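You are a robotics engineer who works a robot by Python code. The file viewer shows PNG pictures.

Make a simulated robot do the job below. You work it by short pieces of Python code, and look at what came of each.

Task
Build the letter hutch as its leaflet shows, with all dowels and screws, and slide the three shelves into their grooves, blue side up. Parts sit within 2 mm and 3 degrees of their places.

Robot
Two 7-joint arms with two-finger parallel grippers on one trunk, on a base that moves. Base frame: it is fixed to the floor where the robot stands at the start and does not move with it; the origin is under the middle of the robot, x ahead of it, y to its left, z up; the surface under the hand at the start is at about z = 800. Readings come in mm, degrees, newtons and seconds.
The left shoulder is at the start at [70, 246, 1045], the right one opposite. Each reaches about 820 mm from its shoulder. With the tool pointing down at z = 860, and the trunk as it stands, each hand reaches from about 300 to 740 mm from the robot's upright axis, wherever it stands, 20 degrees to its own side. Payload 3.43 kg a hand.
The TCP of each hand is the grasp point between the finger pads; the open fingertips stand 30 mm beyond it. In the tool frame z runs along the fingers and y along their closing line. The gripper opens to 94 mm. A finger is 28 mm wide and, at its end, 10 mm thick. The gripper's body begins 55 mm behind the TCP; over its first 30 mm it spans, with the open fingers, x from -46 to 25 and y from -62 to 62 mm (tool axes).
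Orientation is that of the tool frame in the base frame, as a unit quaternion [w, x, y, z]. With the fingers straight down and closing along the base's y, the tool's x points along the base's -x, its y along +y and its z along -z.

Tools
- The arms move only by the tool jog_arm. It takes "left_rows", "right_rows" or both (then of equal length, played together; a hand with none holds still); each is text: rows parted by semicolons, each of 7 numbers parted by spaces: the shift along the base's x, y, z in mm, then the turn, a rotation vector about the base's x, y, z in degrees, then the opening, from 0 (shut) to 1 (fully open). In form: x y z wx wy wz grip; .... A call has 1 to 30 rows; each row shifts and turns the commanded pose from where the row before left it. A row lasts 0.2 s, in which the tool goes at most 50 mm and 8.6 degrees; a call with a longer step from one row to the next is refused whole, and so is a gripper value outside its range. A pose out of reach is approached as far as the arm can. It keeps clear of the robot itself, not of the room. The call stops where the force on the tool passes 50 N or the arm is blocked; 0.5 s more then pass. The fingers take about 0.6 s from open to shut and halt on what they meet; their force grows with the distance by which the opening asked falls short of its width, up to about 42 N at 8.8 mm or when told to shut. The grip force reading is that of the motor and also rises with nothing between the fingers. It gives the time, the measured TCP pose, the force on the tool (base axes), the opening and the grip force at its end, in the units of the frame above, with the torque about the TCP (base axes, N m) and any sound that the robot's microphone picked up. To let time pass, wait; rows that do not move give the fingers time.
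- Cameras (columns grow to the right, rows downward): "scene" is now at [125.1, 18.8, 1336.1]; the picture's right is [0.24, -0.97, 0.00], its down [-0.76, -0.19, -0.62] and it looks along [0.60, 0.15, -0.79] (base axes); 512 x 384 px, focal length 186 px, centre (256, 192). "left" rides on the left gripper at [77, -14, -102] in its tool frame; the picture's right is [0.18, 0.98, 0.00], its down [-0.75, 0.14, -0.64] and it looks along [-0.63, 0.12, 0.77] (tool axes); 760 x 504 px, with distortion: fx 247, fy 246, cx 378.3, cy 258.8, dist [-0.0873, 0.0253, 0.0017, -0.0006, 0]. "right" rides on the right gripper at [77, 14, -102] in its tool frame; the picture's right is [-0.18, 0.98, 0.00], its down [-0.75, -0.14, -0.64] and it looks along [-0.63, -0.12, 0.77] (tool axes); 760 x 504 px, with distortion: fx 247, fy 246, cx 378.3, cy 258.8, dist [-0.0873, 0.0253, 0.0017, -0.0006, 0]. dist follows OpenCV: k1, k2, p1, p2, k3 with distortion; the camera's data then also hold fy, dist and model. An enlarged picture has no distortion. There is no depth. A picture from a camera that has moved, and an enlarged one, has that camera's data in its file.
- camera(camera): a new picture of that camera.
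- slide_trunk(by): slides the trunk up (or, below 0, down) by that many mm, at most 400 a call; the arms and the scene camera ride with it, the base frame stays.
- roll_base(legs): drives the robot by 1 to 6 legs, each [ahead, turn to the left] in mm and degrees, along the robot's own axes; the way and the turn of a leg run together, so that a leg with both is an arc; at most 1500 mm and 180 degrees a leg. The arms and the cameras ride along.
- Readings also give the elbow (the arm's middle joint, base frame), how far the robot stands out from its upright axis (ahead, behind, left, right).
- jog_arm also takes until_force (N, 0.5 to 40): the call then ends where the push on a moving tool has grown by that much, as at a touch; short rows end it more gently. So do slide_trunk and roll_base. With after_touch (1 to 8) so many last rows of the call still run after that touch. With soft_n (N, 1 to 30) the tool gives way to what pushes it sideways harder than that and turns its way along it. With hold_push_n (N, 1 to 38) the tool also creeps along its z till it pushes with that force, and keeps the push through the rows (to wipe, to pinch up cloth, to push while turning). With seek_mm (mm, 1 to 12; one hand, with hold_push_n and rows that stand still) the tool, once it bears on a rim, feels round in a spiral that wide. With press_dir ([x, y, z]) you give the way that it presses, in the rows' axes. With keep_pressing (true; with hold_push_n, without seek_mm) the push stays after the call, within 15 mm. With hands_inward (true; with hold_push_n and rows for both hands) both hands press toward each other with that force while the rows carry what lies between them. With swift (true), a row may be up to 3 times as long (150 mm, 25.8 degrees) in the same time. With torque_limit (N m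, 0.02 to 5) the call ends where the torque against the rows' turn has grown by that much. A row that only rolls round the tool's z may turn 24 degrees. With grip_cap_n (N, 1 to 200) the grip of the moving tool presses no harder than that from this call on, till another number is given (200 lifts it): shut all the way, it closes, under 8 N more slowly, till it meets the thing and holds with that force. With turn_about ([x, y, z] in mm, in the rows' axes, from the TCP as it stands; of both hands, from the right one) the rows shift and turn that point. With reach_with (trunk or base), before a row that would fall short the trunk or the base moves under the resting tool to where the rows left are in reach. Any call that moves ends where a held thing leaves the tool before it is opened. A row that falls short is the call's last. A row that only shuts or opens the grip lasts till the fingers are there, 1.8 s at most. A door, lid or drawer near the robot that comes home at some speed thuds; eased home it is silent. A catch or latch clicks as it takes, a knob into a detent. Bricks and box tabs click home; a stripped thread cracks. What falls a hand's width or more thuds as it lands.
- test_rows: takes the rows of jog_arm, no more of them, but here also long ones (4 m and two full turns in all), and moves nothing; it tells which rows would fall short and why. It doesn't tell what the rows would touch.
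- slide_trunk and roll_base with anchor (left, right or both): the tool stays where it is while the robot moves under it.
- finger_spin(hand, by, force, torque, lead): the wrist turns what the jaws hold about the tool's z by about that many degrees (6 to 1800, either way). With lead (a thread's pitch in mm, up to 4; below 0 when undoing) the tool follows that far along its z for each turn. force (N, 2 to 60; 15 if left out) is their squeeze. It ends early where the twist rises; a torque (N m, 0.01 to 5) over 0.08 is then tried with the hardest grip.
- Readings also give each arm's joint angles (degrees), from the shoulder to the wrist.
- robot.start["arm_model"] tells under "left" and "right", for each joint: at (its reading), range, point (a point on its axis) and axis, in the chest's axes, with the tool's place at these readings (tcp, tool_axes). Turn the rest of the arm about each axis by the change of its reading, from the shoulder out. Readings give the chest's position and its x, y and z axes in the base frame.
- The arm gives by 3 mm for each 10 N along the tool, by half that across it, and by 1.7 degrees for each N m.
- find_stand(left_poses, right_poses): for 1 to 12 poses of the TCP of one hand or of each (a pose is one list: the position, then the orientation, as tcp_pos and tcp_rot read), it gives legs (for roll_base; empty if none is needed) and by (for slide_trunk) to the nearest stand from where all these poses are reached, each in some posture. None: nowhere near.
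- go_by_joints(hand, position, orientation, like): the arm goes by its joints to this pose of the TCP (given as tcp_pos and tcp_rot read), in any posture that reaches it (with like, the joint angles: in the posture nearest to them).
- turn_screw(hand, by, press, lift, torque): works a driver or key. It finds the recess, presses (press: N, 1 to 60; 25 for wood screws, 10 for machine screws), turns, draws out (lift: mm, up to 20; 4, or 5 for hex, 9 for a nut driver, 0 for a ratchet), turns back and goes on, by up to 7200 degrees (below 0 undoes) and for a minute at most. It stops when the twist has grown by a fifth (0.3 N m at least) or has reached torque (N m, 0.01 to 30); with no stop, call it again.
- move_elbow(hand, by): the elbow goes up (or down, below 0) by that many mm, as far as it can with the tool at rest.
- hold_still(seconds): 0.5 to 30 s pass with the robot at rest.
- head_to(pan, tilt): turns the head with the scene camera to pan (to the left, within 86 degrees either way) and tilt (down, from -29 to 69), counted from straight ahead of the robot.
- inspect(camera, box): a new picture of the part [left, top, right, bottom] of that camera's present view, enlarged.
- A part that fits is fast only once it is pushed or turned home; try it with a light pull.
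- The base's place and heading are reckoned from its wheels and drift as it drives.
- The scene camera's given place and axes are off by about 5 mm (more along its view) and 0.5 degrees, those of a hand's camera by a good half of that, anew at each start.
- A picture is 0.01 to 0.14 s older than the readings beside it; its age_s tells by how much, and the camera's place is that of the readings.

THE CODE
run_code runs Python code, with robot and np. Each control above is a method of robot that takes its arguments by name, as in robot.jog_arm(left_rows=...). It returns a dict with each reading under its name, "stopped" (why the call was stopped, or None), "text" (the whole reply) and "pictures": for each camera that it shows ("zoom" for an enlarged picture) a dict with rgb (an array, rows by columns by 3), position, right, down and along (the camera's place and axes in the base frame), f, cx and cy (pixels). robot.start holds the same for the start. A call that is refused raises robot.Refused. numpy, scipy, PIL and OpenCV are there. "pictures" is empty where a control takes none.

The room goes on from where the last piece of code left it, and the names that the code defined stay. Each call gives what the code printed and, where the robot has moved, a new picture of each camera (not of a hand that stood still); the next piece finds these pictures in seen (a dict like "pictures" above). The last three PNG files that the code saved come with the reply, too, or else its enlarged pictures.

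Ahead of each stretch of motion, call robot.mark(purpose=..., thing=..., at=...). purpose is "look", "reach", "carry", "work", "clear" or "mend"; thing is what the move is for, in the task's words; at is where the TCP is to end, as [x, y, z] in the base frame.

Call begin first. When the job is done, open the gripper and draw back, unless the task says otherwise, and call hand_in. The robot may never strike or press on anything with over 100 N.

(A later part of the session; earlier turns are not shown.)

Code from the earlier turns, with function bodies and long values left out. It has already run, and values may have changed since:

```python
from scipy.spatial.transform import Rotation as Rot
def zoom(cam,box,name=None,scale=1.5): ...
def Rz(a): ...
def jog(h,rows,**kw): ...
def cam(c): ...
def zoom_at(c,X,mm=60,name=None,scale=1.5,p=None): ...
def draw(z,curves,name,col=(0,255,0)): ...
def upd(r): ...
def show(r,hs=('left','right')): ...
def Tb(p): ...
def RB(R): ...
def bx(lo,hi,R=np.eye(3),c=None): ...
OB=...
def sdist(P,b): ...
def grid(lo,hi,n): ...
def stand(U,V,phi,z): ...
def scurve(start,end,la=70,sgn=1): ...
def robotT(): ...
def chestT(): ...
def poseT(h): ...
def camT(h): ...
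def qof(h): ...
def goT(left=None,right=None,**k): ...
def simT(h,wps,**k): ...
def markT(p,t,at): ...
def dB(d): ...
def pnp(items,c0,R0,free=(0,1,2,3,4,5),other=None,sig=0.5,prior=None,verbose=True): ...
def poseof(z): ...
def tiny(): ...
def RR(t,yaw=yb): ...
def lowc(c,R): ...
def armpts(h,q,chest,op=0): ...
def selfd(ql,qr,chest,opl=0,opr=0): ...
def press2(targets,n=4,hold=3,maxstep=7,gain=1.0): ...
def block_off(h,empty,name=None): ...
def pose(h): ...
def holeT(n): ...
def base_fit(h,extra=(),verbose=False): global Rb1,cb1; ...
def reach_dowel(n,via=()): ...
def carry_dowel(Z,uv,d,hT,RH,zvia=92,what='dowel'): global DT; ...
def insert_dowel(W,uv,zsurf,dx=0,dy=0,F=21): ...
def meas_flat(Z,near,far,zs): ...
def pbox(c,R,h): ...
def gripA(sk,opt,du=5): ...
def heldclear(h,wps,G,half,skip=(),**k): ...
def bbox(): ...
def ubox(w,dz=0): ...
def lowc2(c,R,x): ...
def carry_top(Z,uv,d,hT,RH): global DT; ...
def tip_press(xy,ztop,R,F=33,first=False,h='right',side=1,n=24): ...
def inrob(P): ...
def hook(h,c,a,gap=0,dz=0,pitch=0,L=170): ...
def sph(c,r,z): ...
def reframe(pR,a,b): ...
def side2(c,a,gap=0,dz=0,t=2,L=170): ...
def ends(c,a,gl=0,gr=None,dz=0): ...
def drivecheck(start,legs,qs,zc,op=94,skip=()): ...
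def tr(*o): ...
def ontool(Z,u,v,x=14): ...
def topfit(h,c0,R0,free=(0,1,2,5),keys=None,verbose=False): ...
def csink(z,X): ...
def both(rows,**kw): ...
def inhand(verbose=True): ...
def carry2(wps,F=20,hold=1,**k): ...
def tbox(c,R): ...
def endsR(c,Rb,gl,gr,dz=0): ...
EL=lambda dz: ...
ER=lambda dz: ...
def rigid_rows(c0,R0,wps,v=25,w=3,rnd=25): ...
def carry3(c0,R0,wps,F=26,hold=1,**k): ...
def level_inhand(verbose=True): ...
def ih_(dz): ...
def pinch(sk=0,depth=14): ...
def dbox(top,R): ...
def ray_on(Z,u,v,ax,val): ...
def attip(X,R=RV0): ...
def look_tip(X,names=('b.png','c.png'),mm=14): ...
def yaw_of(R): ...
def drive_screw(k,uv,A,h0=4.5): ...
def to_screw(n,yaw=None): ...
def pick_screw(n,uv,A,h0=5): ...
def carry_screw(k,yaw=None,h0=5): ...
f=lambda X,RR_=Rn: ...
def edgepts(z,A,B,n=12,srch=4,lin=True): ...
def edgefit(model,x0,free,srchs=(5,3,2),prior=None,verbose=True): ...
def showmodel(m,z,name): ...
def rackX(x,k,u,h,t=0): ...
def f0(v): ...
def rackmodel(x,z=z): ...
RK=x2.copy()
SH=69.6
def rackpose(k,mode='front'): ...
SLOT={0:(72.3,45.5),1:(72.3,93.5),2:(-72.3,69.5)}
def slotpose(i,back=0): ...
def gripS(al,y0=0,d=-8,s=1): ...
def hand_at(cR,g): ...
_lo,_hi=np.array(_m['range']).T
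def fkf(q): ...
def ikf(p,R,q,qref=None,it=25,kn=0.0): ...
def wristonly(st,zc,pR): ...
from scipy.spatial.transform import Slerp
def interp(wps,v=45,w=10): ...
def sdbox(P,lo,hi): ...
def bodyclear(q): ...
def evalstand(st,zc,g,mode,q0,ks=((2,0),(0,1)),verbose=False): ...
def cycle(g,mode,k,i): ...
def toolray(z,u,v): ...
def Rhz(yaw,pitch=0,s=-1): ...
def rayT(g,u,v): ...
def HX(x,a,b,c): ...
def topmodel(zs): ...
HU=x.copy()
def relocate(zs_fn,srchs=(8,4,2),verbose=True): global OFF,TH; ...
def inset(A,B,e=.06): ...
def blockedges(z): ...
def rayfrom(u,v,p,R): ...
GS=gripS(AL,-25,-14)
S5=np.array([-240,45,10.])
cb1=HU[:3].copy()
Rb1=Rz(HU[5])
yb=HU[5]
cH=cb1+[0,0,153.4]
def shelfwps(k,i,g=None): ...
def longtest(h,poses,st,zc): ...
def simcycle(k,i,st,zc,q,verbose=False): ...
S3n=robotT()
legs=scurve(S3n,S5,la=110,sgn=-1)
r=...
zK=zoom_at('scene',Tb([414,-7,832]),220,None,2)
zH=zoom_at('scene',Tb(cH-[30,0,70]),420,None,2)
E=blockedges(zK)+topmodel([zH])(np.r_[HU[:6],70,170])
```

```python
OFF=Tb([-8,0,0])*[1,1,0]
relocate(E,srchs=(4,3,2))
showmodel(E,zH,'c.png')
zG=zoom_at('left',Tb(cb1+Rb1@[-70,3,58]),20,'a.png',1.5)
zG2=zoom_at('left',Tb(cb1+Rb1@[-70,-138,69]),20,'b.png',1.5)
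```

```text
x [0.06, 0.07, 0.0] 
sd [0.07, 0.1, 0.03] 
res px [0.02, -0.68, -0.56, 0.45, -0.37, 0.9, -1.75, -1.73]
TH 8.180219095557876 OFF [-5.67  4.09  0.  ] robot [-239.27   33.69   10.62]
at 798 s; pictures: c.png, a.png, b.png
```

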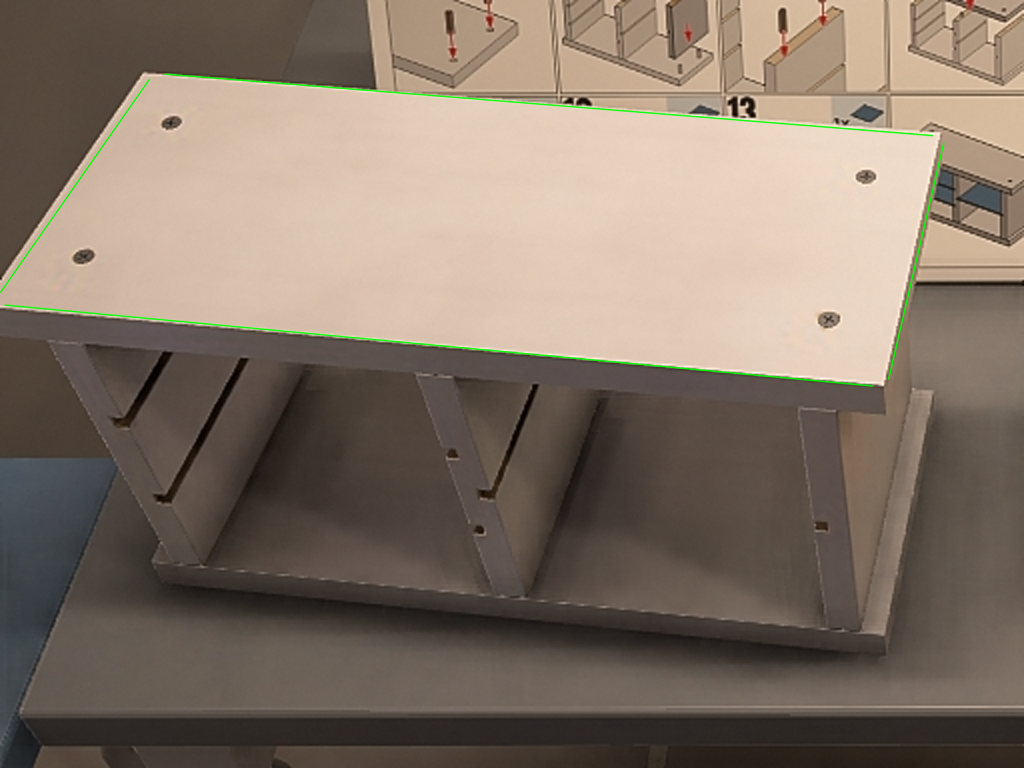

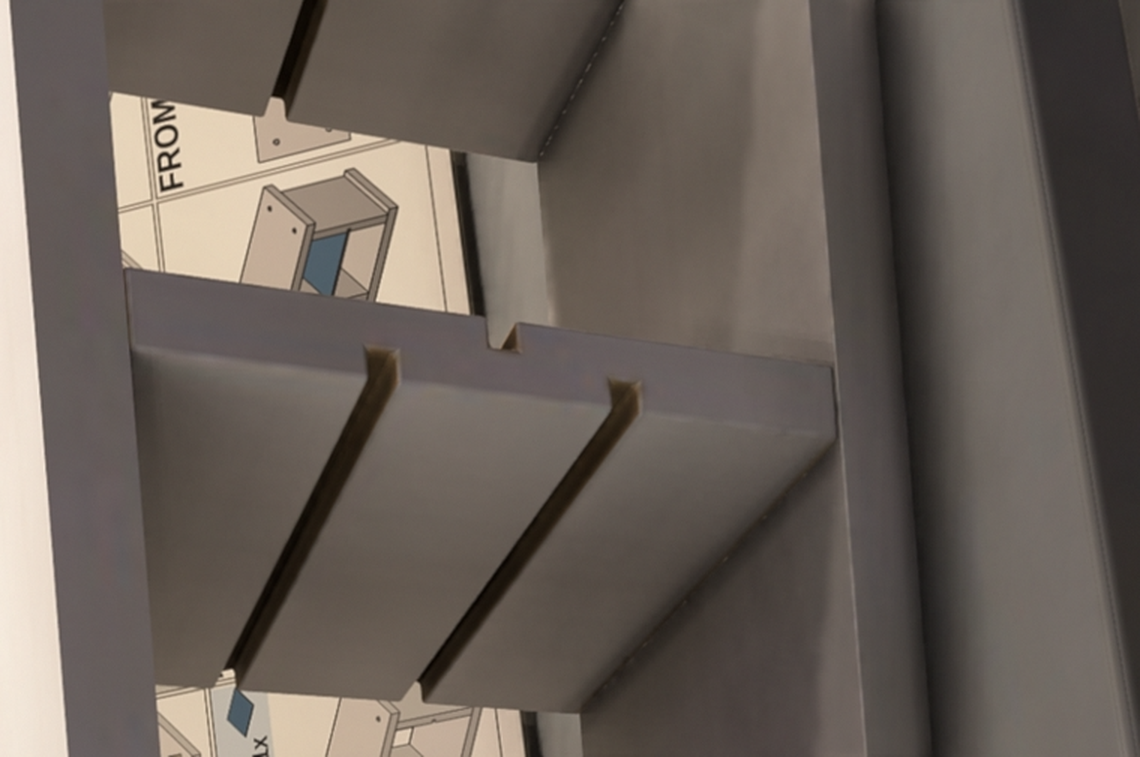

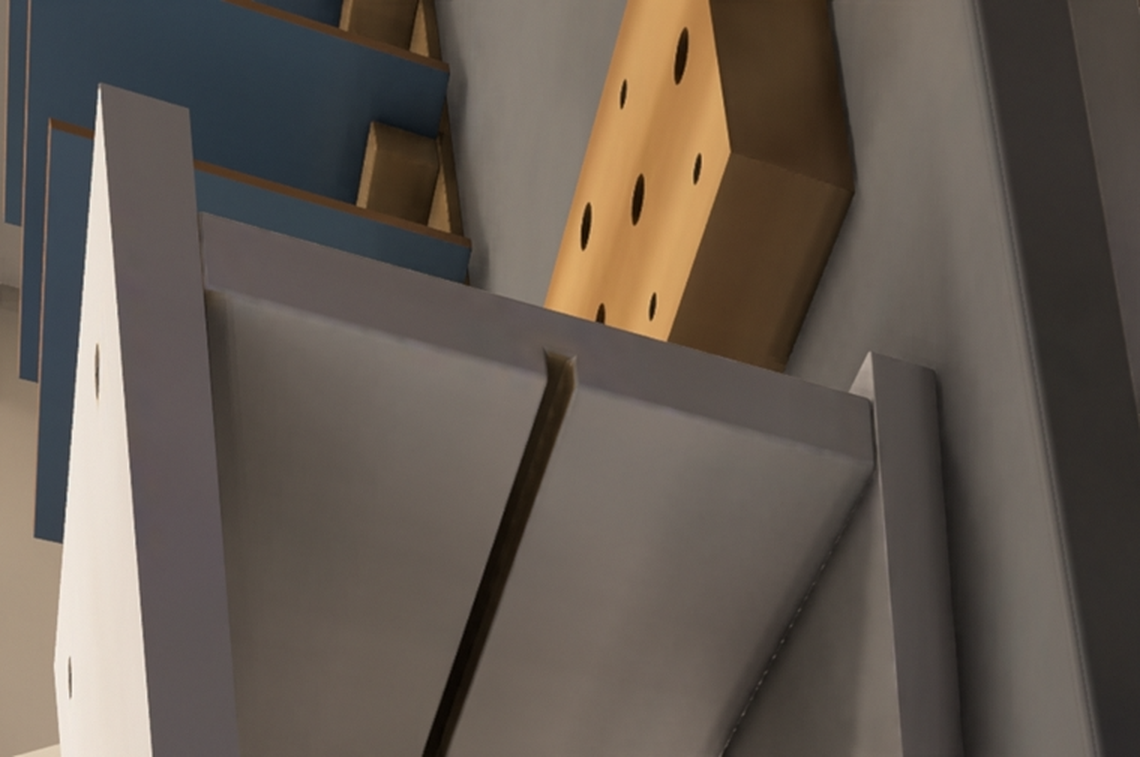

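```python
# x: pose(6), D, W, H, t, ys, g0, g1, g2, gw
HD=np.array([70,170,139,14.4,144.6,45.5,93.5,69.5,4.8])
def hutchmodel(zs,side):
    def m(x):
        D,W,H,t,ys,g0,g1,g2,gw=x[6:15]; P=lambda *a:HX(x,*a); h=t/2; F=-D+0.4; E=[]
        E+=[(P(-D,-W+5,H+t),P(-D,W-25,H+t),24)]
        if side=='left':
            E+=[(P(-D+4,-W,H+t),P(D-4,-W,H+t),8),(P(D,-W+5,H+t),P(D,W-30,H+t),14),(P(-D,-W,H+2),P(-D,-W,H+t-2),3),
                (P(F+.4,-ys-h,20),P(F+.4,-ys-h,130),10),(P(F+.4,-h,80),P(F+.4,-h,132),6),(P(F+.4,-h,15),P(F+.4,-h,60),5),
                (P(-F-.4,h,8),P(-F-.4,h,38),4),(P(-F-.4,h,52),P(-F-.4,h,86),4),(P(-F-.4,-ys+h,25),P(-F-.4,-ys+h,60),4),(P(-F-.4,-ys+h,78),P(-F-.4,-ys+h,105),4),
                (P(-D,-125,H),P(-D,-15,H),8),(P(-D,20,H),P(-D,110,H),8),(P(-D,-158,-t),P(-D,140,-t),16)]
            for b,g in((h,g0),(h,g1),(-ys+h,g2)):
                E+=[(P(-58,b,g+s*gw/2),P(60,b,g+s*gw/2),10) for s in(1,-1)]
        else:
            E+=[(P(D,-W+5,H+t),P(D,W-5,H+t),20),(P(-D+4,W,H+t),P(D-4,W,H+t),10),(P(-D+4,-W,H+t),P(D-4,-W,H+t),10),
                (P(F+.4,ys+h,25),P(F+.4,ys+h,130),10),(P(F+.4,h,8),P(F+.4,h,38),4),(P(F+.4,h,52),P(F+.4,h,86),4),(P(F+.4,h,100),P(F+.4,h,132),4),
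                (P(F+.4,-ys+h,8),P(F+.4,-ys+h,60),5),(P(F+.4,-ys+h,78),P(F+.4,-ys+h,130),5),(P(-D,-158,-t),P(-D,150,-t),16),(P(-D,-125,H),P(-D,-15,H),8),(P(-D,15,H),P(-D,125,H),8)]
            for b,g,e in((ys-h,g0,15),(ys-h,g1,-32),(-h,g2,-8)):
                E+=[(P(-60,b,g+s*gw/2),P(e,b,g+s*gw/2),8) for s in(1,-1)]
        return [(z,*e) for z in zs for e in E]
    return m
PL=cam('left')
ZL=[zoom_at('left',Tb(cb1+Rb1@[-50,b,70]),170,None,1.3,p=PL) for b in(-135,-10,90)]
x0=np.r_[cb1,0,0,yb,HD]
showmodel(hutchmodel(ZL,'left')(x0),ZL[0],'a.png'); showmodel(hutchmodel(ZL,'left')(x0),ZL[1],'b.png')
xs=edgefit(hutchmodel([zH],'scene'),x0,[0,1,2,5],srchs=(4,2,1.5))
xs=edgefit(hutchmodel([zH],'scene'),xs,[0,1,2,3,4,5,11,12,13,14],srchs=(1.5,1.5)); showmodel(hutchmodel([zH],'scene')(xs),zH,'c.png')
```

```text
x [419.41, 256.1, 820.34, 0.0, 0.0, -6.37, 70.0, 170.0, 139.0, 14.4, 144.6, 45.5, 93.5, 69.5, 4.8] 
sd [0.36, 0.2, 0.4, 0.0, 0.0, 0.07, 0.0, 0.0, 0.0, 0.0, 0.0, 0.0, 0.0, 0.0, 0.0] 
res px [0.74, 0.88, -0.7, -1.12, -0.01, -0.48, -0.63, -0.81, -1.22, -0.14, -0.64, -0.59, -0.49, 0.6, 1.02, 0.79, 1.1, -0.01, 0.52]
x [417.22, 254.78, 822.81, -0.41, 0.12, -6.77, 70.0, 170.0, 139.0, 14.4, 144.6, 44.22, 91.2, 68.28, 5.75] 
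sd [0.27, 0.19, 0.24, 0.05, 0.04, 0.05, 0.0, 0.0, 0.0, 0.0, 0.0, 0.23, 0.15, 0.22, 0.14] 
res px [0.16, 0.13, -0.17, -0.8, 0.35, -0.13, 0.04, 0.24, -0.0, 0.54, -0.38, -0.93, -0.93, 0.03, 0.02, -0.03, 0.02, -0.03, -0.02]
at 798 s; pictures: a.png, b.png, c.png
```

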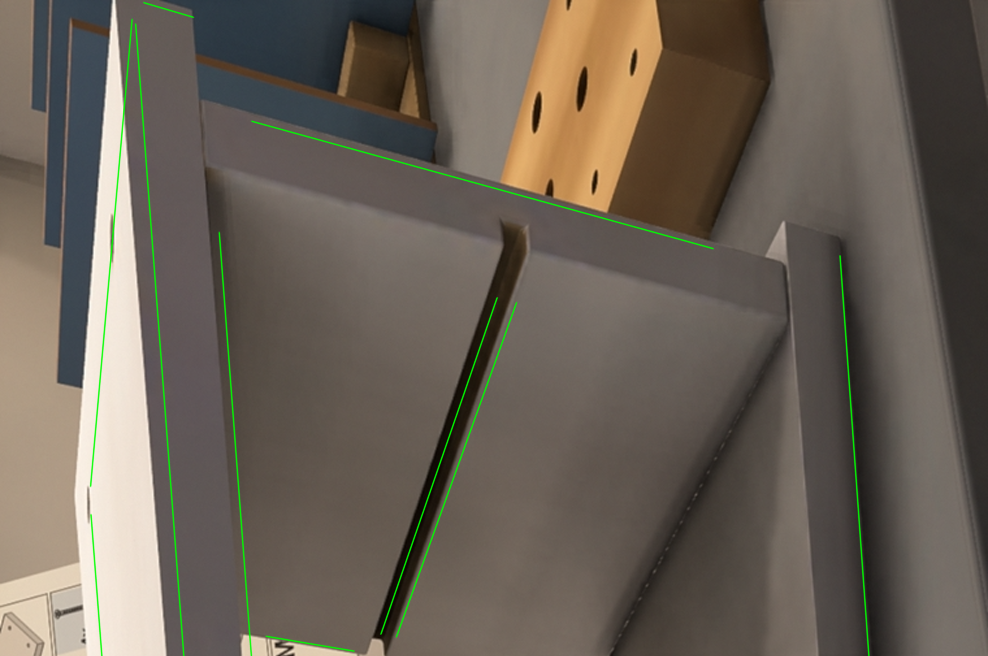

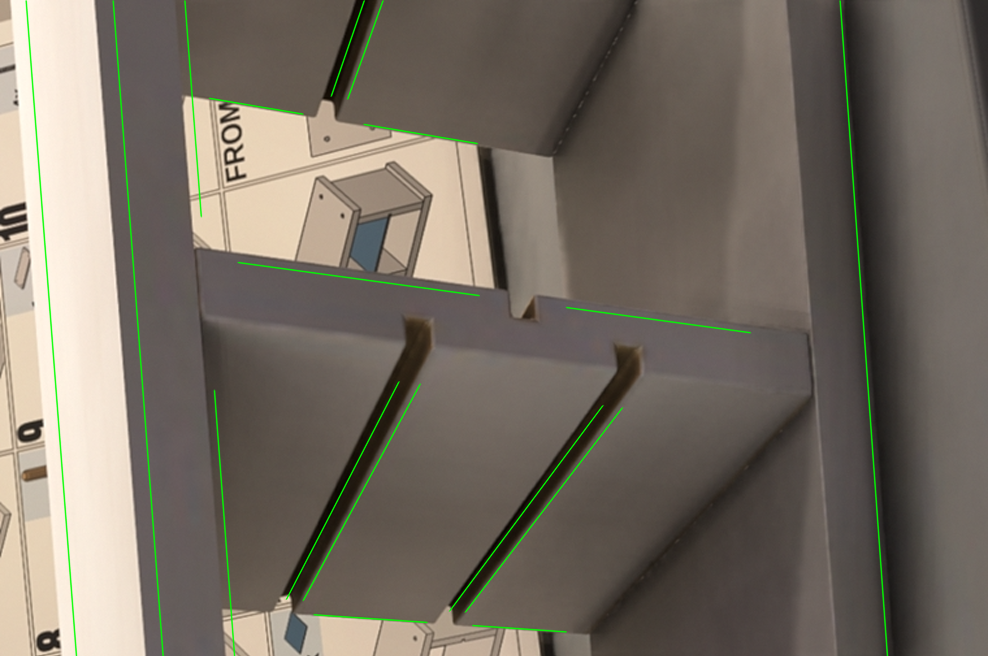

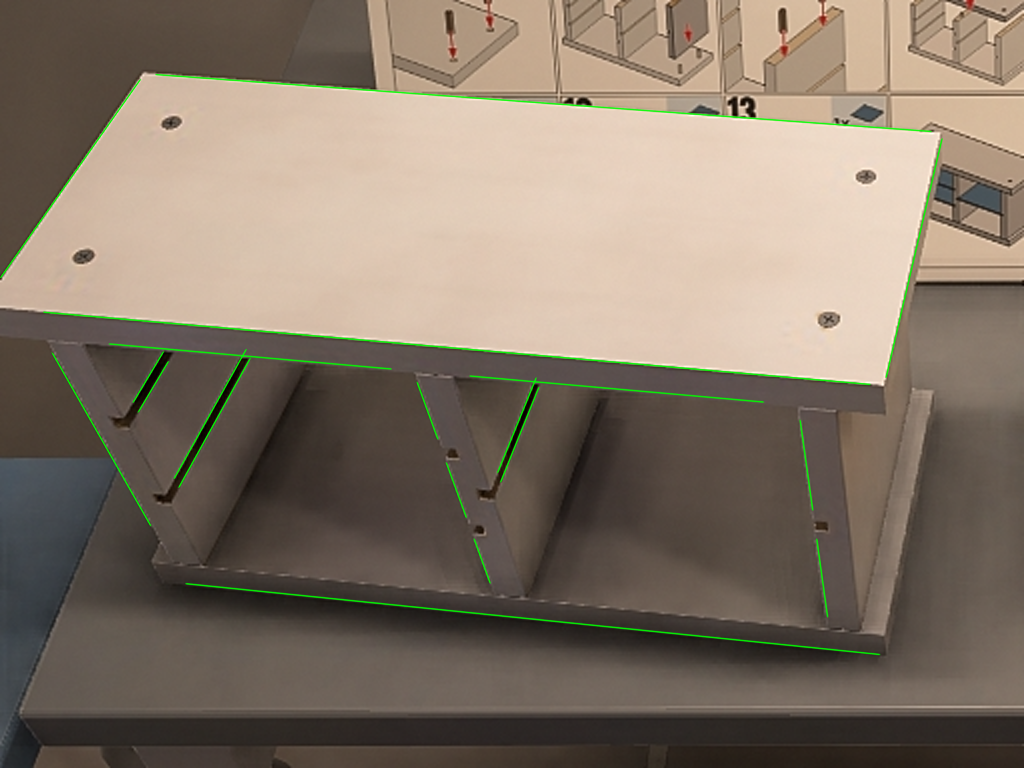

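```python
z0,z1=ZL[0],ZL[1]
it=[(z0,839,239,(-70,-162,-14.4)),(z0,786,222,(-70,-162,0)),(z0,203,101,(-69.6,-151.8,139)),(z1,198,249,(-69.6,-7.2,139)),(z1,808,335,(-69.6,-7.2,0)),(z1,812,394,(-69.6,7.2,0)),(z1,553,156,(69.6,-137.4,0)),(z1,590,633,(69.6,7.2,0)),(z0,75,495,(70,-170,153.4))]
c,R,_=pnp(it,cb1,Rb1,free=(0,1,2,5))
xl=np.r_[c,0,0,np.degrees(np.arctan2(R[1,0],R[0,0])),HD]
mL=hutchmodel(ZL,'left')
xl=edgefit(mL,xl,[0,1,2,3,4,5],srchs=(5,3))
xl=edgefit(mL,xl,[0,1,2,3,4,5,7,8,9,11,12,13,14],srchs=(3,2,2))
showmodel(mL(xl),ZL[0],'a.png'); showmodel(mL(xl),ZL[1],'b.png'); showmodel(mL(xl),ZL[2],'c.png')
```

```text
pnp [422.03 255.94 818.18] d [-1.63  0.35  1.28  0.    0.    0.28] sd [0.39 0.37 0.2  0.07] other [] 
  res [-2.8, -4.7, -2.3, -2.9, 0.8, 0.1, 0.7, 1.0, 0.1, -0.5, 0.8, 2.9, -0.3, 0.5, -1.1, 0.3, 9.7, 0.7]
x [419.98, 257.33, 819.28, 0.22, 0.18, -6.15, 70.0, 170.0, 139.0, 14.4, 144.6, 45.5, 93.5, 69.5, 4.8] 
sd [0.08, 0.08, 0.05, 0.02, 0.03, 0.01, 0.0, 0.0, 0.0, 0.0, 0.0, 0.0, 0.0, 0.0, 0.0] 
res px [-1.29, -1.82, -0.76, -0.24, 0.07, None, None, None, None, None, -0.78, 1.18, None, -2.4, None, None, None, None, 2.16, -0.79, 0.07, None, None, None, None, -0.01, -0.59, 0.18, 0.13, -0.34, -0.32, 0.45, -0.5, -0.21, 1.48, -1.7, 1.13, -2.3, 2.38, 0.24, 1.81, None, None, None, None, None, None, 0.58, 0.45, None, None, None, -0.99, 0.01, 1.95, -1.22, 1.73, -1.59, None, None]
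x [422.56, 255.5, 818.55, 0.12, 0.1, -6.54, 70.0, 170.62, 139.28, 15.83, 144.6, 45.65, 93.71, 70.09, 6.05] 
sd [0.12, 0.09, 0.08, 0.01, 0.02, 0.02, 0.0, 0.11, 0.08, 0.05, 0.0, 0.06, 0.06, 0.07, 0.03] 
res px [-0.06, -0.32, -2.87, 0.04, 0.19, None, None, None, None, None, -0.56, 1.01, None, -0.47, None, None, None, None, -0.2, -0.03, 0.15, None, 0.05, None, None, -0.0, -0.43, -0.0, 0.05, -0.19, -0.1, 0.56, -0.28, -0.48, -0.01, -0.43, -0.07, -0.55, 0.17, 0.26, -0.02, None, 0.7, None, None, None, None, 0.37, 0.37, None, None, None, -0.71, 0.26, 0.13, -0.03, 0.18, 0.29, None, None]
at 798 s; pictures: a.png, b.png, c.png
```

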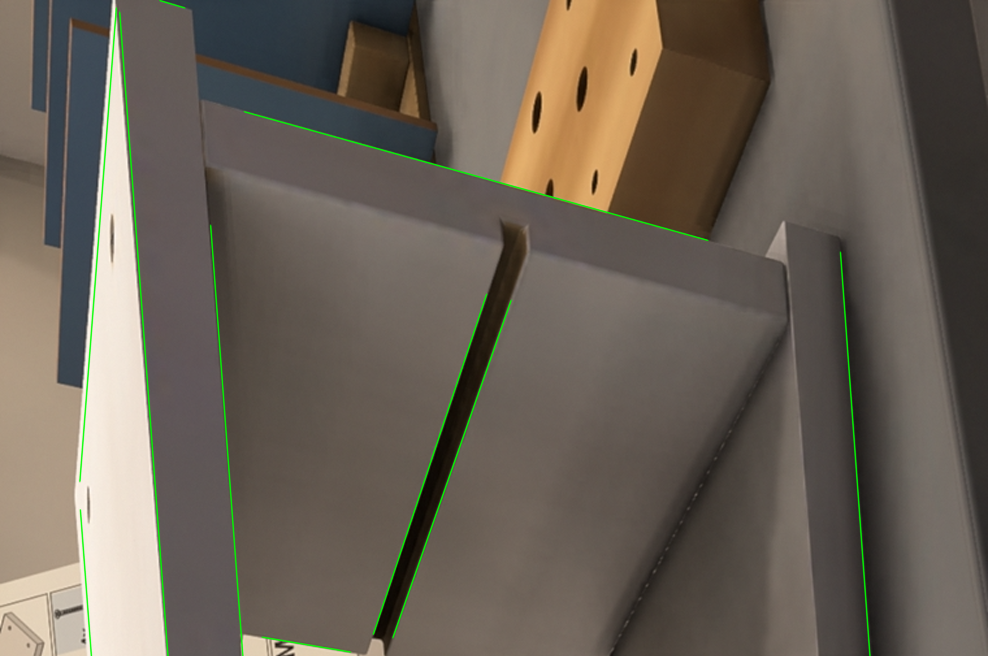

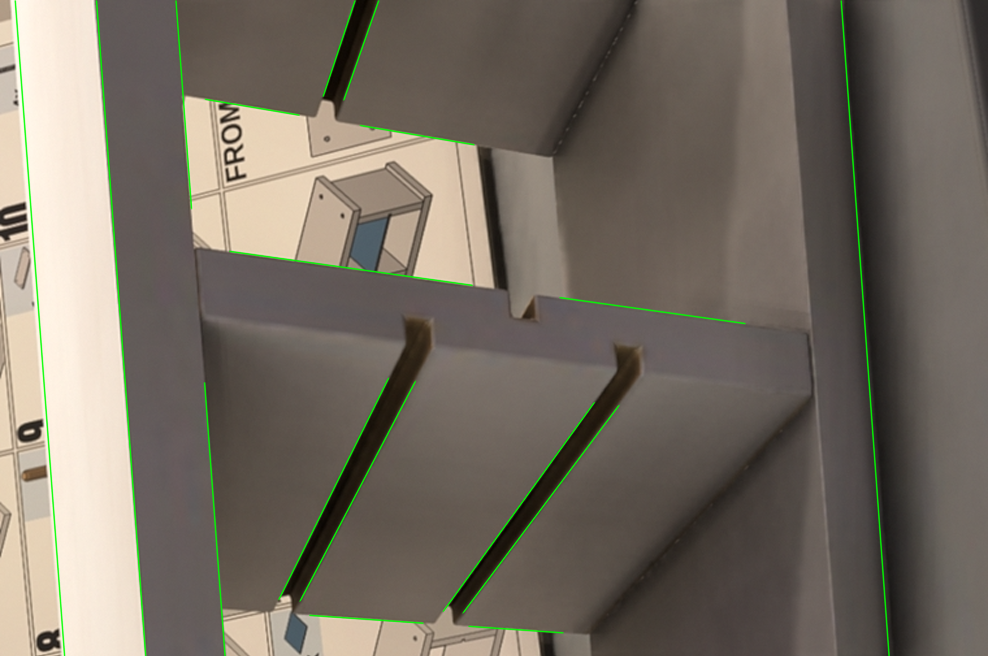

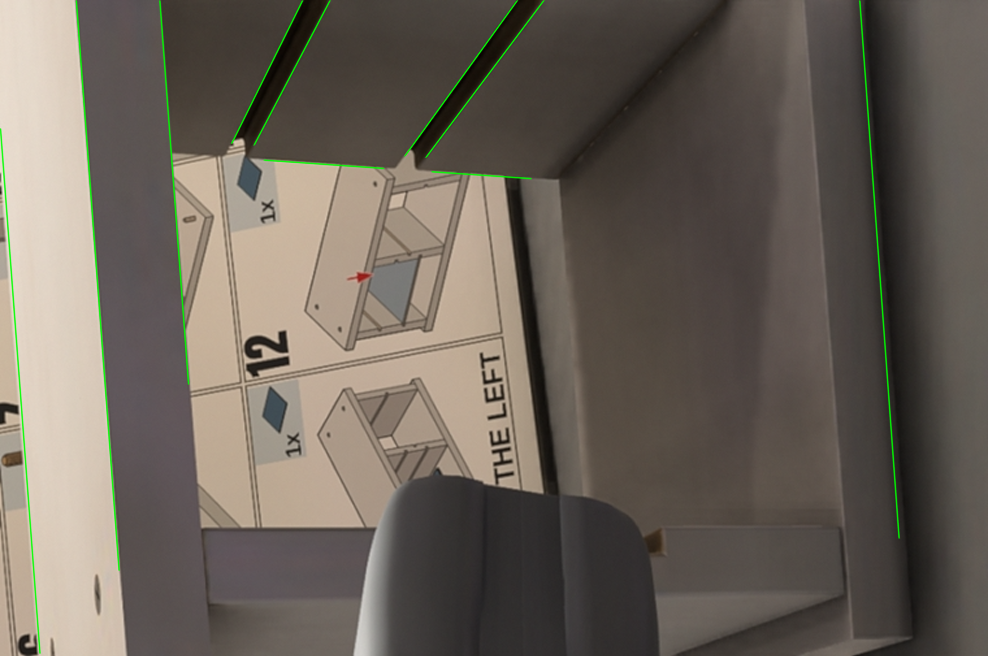

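```python
cb1=xl[:3].copy(); yb=-6.6; Rb1=Rz(yb); cH=cb1+[0,0,154.5]; SLOT={0:(72.4,45.6),1:(72.4,93.6),2:(-72.4,69.7)}
OB['hutch']=(cb1+[0,0,69.25],np.array([70,170,85.]),Rb1)
zR=zoom_at('right',Tb([567,-270,840]),260,None,1.3); zS=zoom_at('scene',Tb([620,-280,878]),260,None,2)
def rackR(x,z=zR,ks=(0,1,2)):
    m=[]
    for k in ks:
        P=lambda *a:rackX(x,k,*a); m+=[(z,P(0,.03),P(0,.35),6),(z,P(0,.03,1),P(0,.35,1),6),(z,P(0,0,.2),P(0,0,.8),1+1)]
    return m
x0=RK.copy(); x0[6:10]=[139.2,139.2,4,70]
showmodel(rackR(x0),zR,'a.png'); showmodel(rackmodel(x0,zS),zS,'b.png')
```

```text
at 798 s; pictures: a.png, b.png
```

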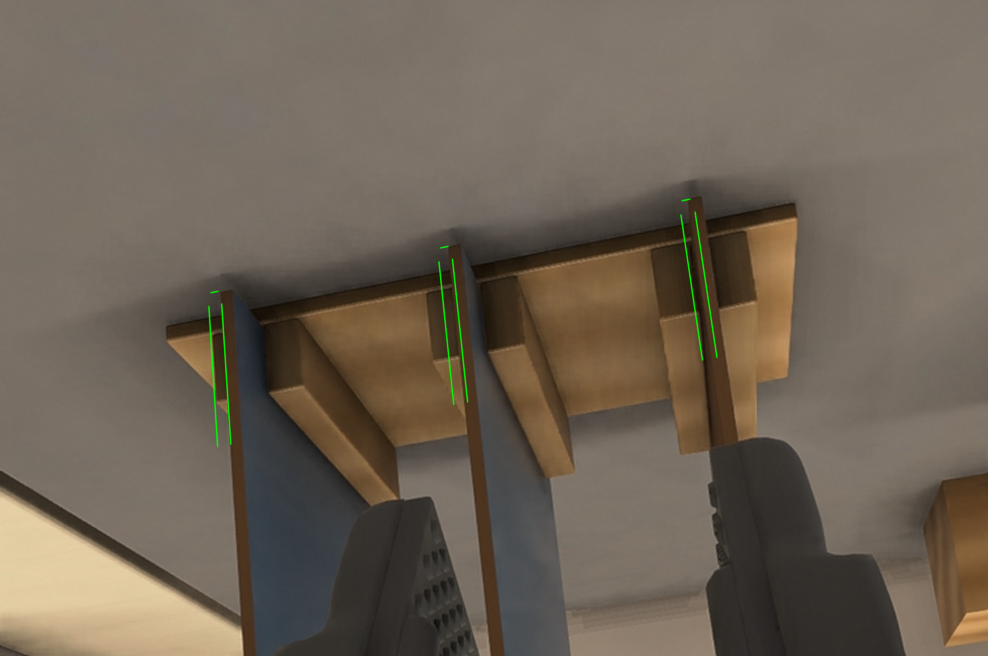

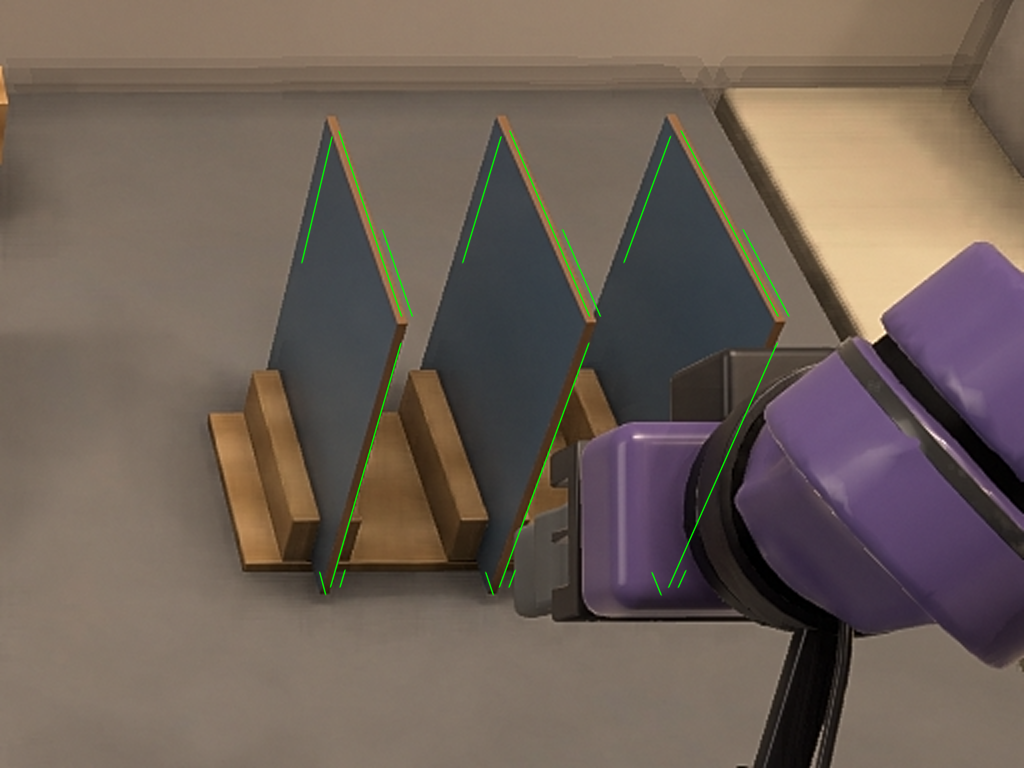

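```python
x0[1]+=2.7
x1=edgefit(lambda x:[e for i,e in enumerate(rackR(x)) if i%3!=2],x0,[1,5],srchs=(3,2))
RK[1]=x1[1]
def pre_shelf(k,via=(),back=34):
    pk=hand_at(rackpose(k),GS); markT('reach','shelf',pk[0])
    wps=list(via)+[(pk[0]-pk[1][:,2]*(back+25)+[0,0,4],pk[1],0.3),(pk[0]-pk[1][:,2]*back,pk[1],0.3)]
    return wps
def look_rack(k):
    z=zoom_at('right',Tb(rackX(x1,k,0,.42)),150,None,1.3); x=x1.copy(); x[:6]=RK[:6]
    P=lambda x,*a:rackX(x,k,*a)
    m=lambda x:[(z,P(x,0,.2),P(x,0,.6),12),(z,P(x,0,.2,1),P(x,0,.6,1),12)]
    showmodel(m(x),z,'a.png'); return z,m,x
wps=pre_shelf(0); simT('right',wps,op=30,skip=('rack',))
r=goT(right=wps,v=35,hold=1)
z,m,x=look_rack(0)
```

```text
x [567.6, -208.07, 807.0, 0.0, 0.0, 1.29, 139.2, 139.2, 4.0, 70.0] 
sd [0.0, 0.04, 0.0, 0.0, 0.0, 0.06, 0.0, 0.0, 0.0, 0.0] 
res px [0.42, 0.05, -0.25, -0.52, 0.27, -0.09]
0 [ 409. -237.  979.] [ 123   71   46  109   44   57 -134] e0.0 sw75 [(161, 'fing', 'table'), (180, 'cam', 'table'), (201, 'body', 'table')]
3 [ 495. -214.  942.] [ 105   57   53   91   26   42 -109] e0.0 sw68 [(112, 'cam', 'table'), (124, 'fing', 'table'), (148, 'cam', 'block')]
5 [ 526. -210.  921.] [  99   51   55   81   25   37 -105] e0.0 sw65 [(88, 'cam', 'table'), (103, 'fing', 'table'), (130, 'body', 'table')]
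worst ((88, 'cam', 'table'), 5)
t 799.7 stopped: None
  right [ 543.7 -129.3  921.8] z [0.813, 0.117, -0.571] y [-0.144, 0.99, -0.003] F [0.8, -0.8, -0.5]  T [0.02, -0.02, -0.01] open 28.2 gf 0.1 q [100, 52, 53, 82, 25, 37, -104] elb [153, -344, 1175]
   {'stops so far': '1, the hardest at 86 N'}
at 800 s; pictures: scene, right, a.png
```

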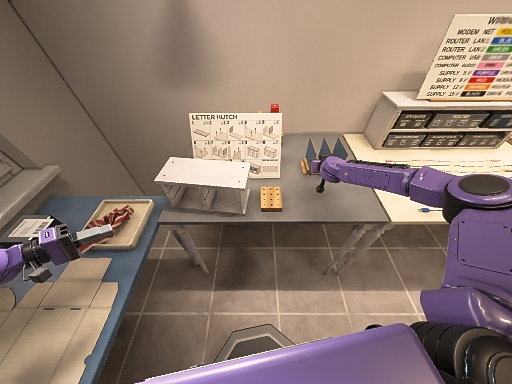

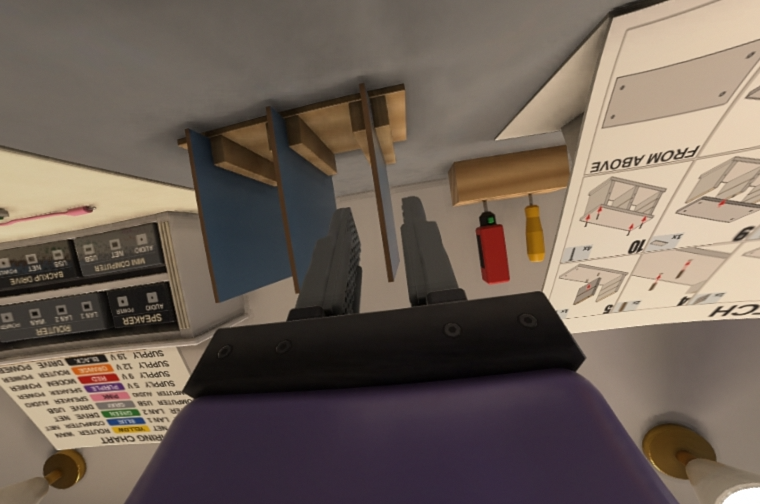

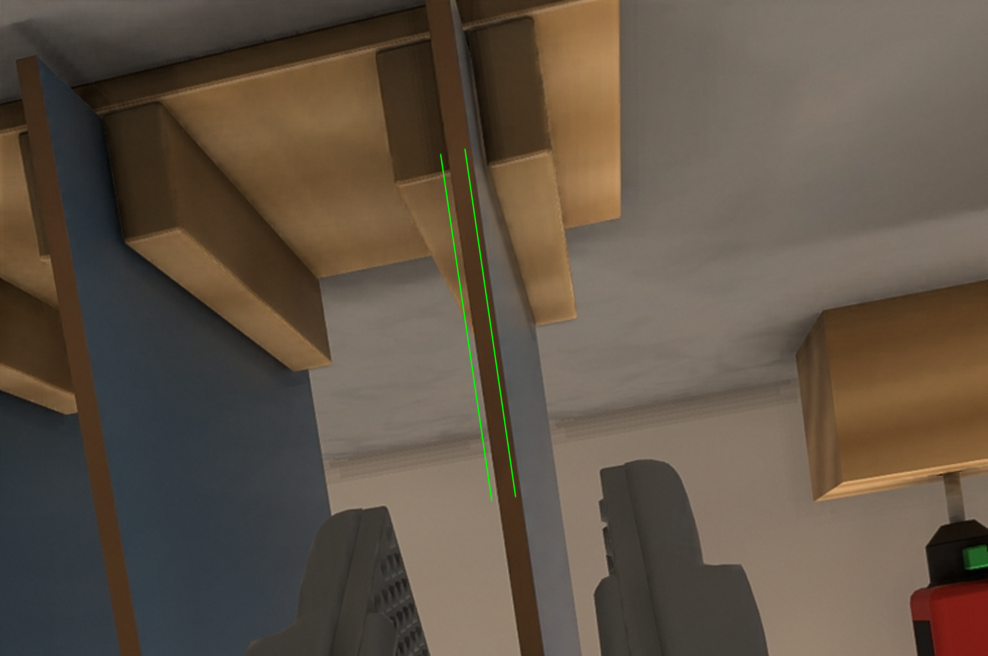

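```python
def rack_in_hand(ks,xinit,k0,srchs=(9,4,2),free=(0,1,2,3,4,5),prior=None):
    Pp=cam('right'); zs=[zoom_at('right',Tb(rackX(xinit,k,0,h)),110,None,1.3,p=Pp) for k in ks for h in(.2,.75)]
    def m(x):
        o=[]
        for j,k in enumerate(ks):
            P=lambda *a:rackX(x,k,*a); a,b=zs[2*j],zs[2*j+1]; top=0.97 if k!=k0+1 else 0.6
            o+=[(a,P(0,.25),P(0,.5),8),(a,P(0,.25,1),P(0,.5,1),8),(b,P(0,.55),P(0,top),8),(b,P(0,.55,1),P(0,top,1),8),(a,P(0,0,.15),P(0,0,.85),2),(a,P(0,.01,1),P(0,.07,1),3)]
            if k!=k0+1: o+=[(b,P(0,1,.15),P(0,1,.85),2),(b,P(.05,1),P(.6,1),6)]
            if k==k0: o+=[(b,P(1,.25),P(1,.9),8)]
            if k==k0+1: o+=[(b,P(1,.22),P(1,.4),4)]
        return o
    x=edgefit(m,xinit,free,srchs=srchs,prior=prior)
    big=zoom('right',[150,50,480,330],None,1.4); draw(big,[np.array([Tb(A),Tb(B)]) for _,A,B,n in m(x)],'a.png'); return x,zs[0]
xi=x1.copy(); xi[:6]=RK[:6]; xi[1]+=1.6
xr,zz=rack_in_hand((0,1,2),xi,0,srchs=(7,4,2))
pc,Rc=poseof(zz); print(pc,poseT('right')[0])
```

```text
x [568.2, -207.01, 805.35, 0.04, -0.08, 0.68, 139.2, 139.2, 4.0, 70.0] 
sd [0.04, 0.02, 0.03, 0.01, 0.03, 0.01, 0.0, 0.0, 0.0, 0.0] 
res px [0.14, -0.01, 0.01, -0.17, 0.17, -0.21, -0.33, -0.25, 0.01, 0.5, -0.44, 0.38, -0.49, 0.12, -0.28, 0.05, 0.58, -0.28, 0.4, -0.49, 0.07, -0.31, -0.08, 0.1]
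[ 524.14 -209.12  920.62] [ 524.27 -209.33  920.86]
at 800 s; pictures: a.png
```

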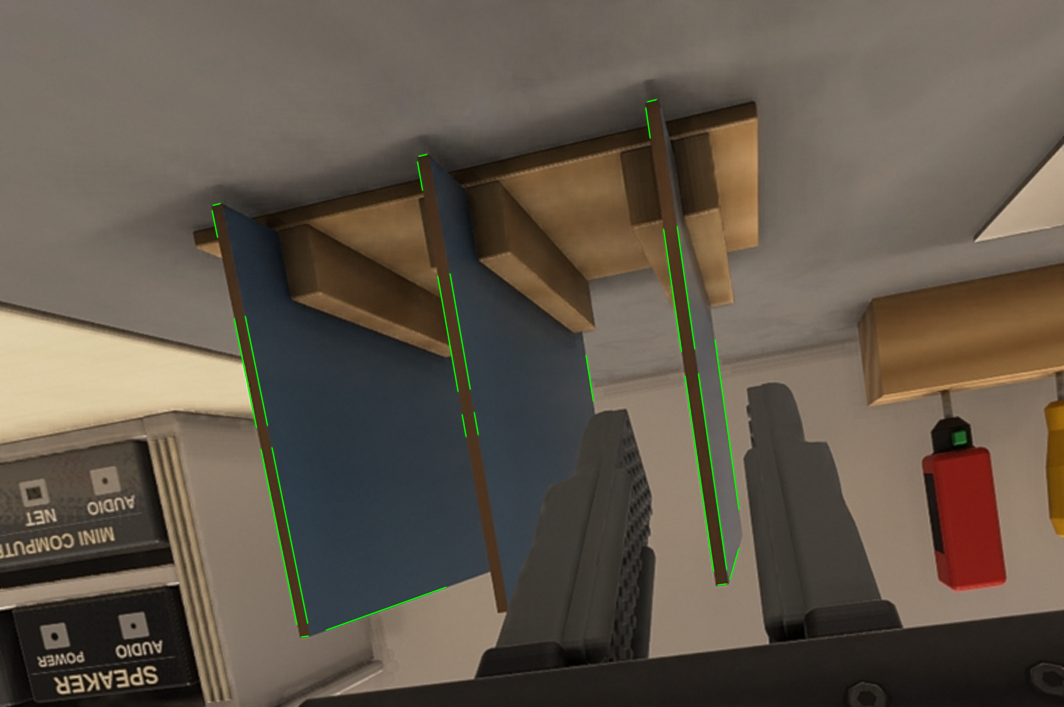

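```python
GS=gripS(35,-25,-15)
def shelf_from(x,k):
    R=Rot.from_rotvec(np.radians(x[3:6])).as_matrix(); sx=R[:,0]; sz=R[:,1]
    return rackX(x,k,.5,.5,.5),np.stack([sx,np.cross(sz,sx),sz],1)
def grasp_shelf(x,k,zz):
    pk=hand_at(shelf_from(x,k),GS); pc,Rc=poseof(zz); p,R=poseT('right')
    tgt=(pk[0]+p-pc,pk[1]@Rc.T@R); markT('reach','shelf',pk[0])
    r=goT(right=[(tgt[0]-tgt[1][:,2]*20,tgt[1],0.25),(*tgt,0.2)],v=16,rnd=5,hold=1)
    pc,Rc=camT('right'); print('err in tool',pk[1].T@(pc-pk[0]),np.degrees(Rot.from_matrix(pk[1].T@Rc).as_rotvec()))
    return pk
pk=grasp_shelf(xr,0,zz)
z=zoom('right',[300,160,460,330],'a.png',1.2)
```

```text
t 802.3 stopped: None
  right [ 571.9 -125.1  901.8] z [0.809, 0.129, -0.573] y [-0.154, 0.988, 0.006] F [-0.7, 0.2, 0.2]  T [0.01, -0.01, 0.0] open 19.1 gf 0.0 q [96, 46, 54, 71, 30, 30, -103] elb [170, -315, 1164]
   {'stops so far': '1, the hardest at 86 N'}
err in tool [-1.52 -0.78 -1.61] [-0.29  0.1   0.18]
at 802 s; pictures: scene, right, a.png
```

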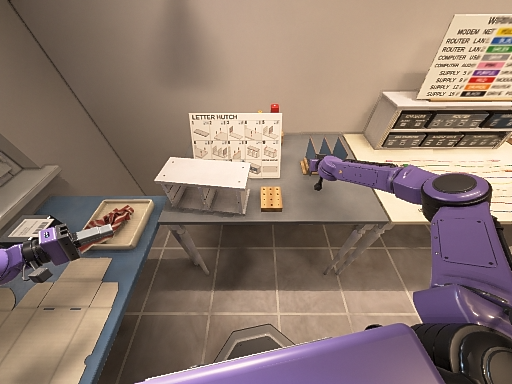

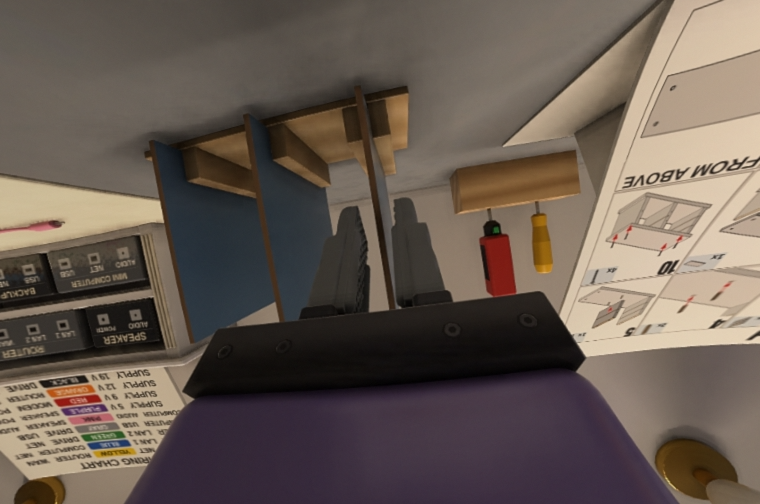

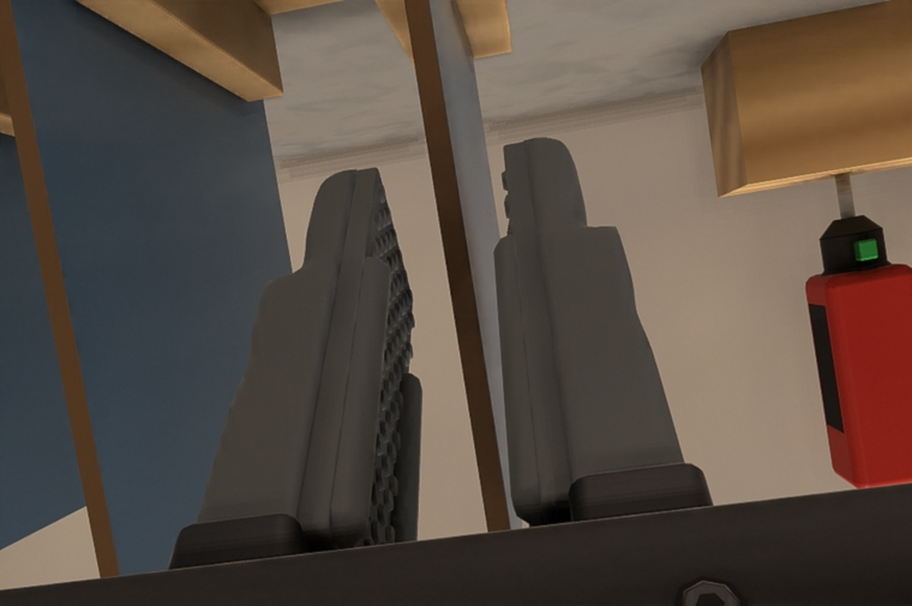

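```python
d=dB(pk[1][:,1]*0.8)
r=jog('right',[[*d,0,0,0,0.1],[0,0,0,0,0,0,0],[0,0,0,0,0,0,0],[0,0,0,0,0,0,0]])
pc,Rc=camT('right'); cS,RS=shelf_from(xr,0); GH=(Rc.T@(cS-pc),Rc.T@RS); print(GH, GS[1].T@(-GS[0]))
z=zoom('right',[300,160,460,330],'a.png',1.2)
```

```text
t 803.4 stopped: None
  right [ 572.8 -125.1  902.4] z [0.81, 0.128, -0.572] y [-0.154, 0.988, 0.003] F [0.0, -1.1, 0.9] [0.13, -0.48, 0.28] T [-0.04, 0.0, -0.01] open 3.0 gf 42.3 q [96, 46, 53, 71, 30, 30, -103] elb [168, -314, 1166]
   {'stops so far': '1, the hardest at 86 N'}
(array([-26.52,  -0.25,  84.36]), array([[-0.57,  0.82,  0.  ],
       [ 0.  , -0.  ,  1.  ],
       [ 0.82,  0.57,  0.  ]])) [-28.05   0.    83.64]
at 803 s; pictures: scene, right, a.png
```

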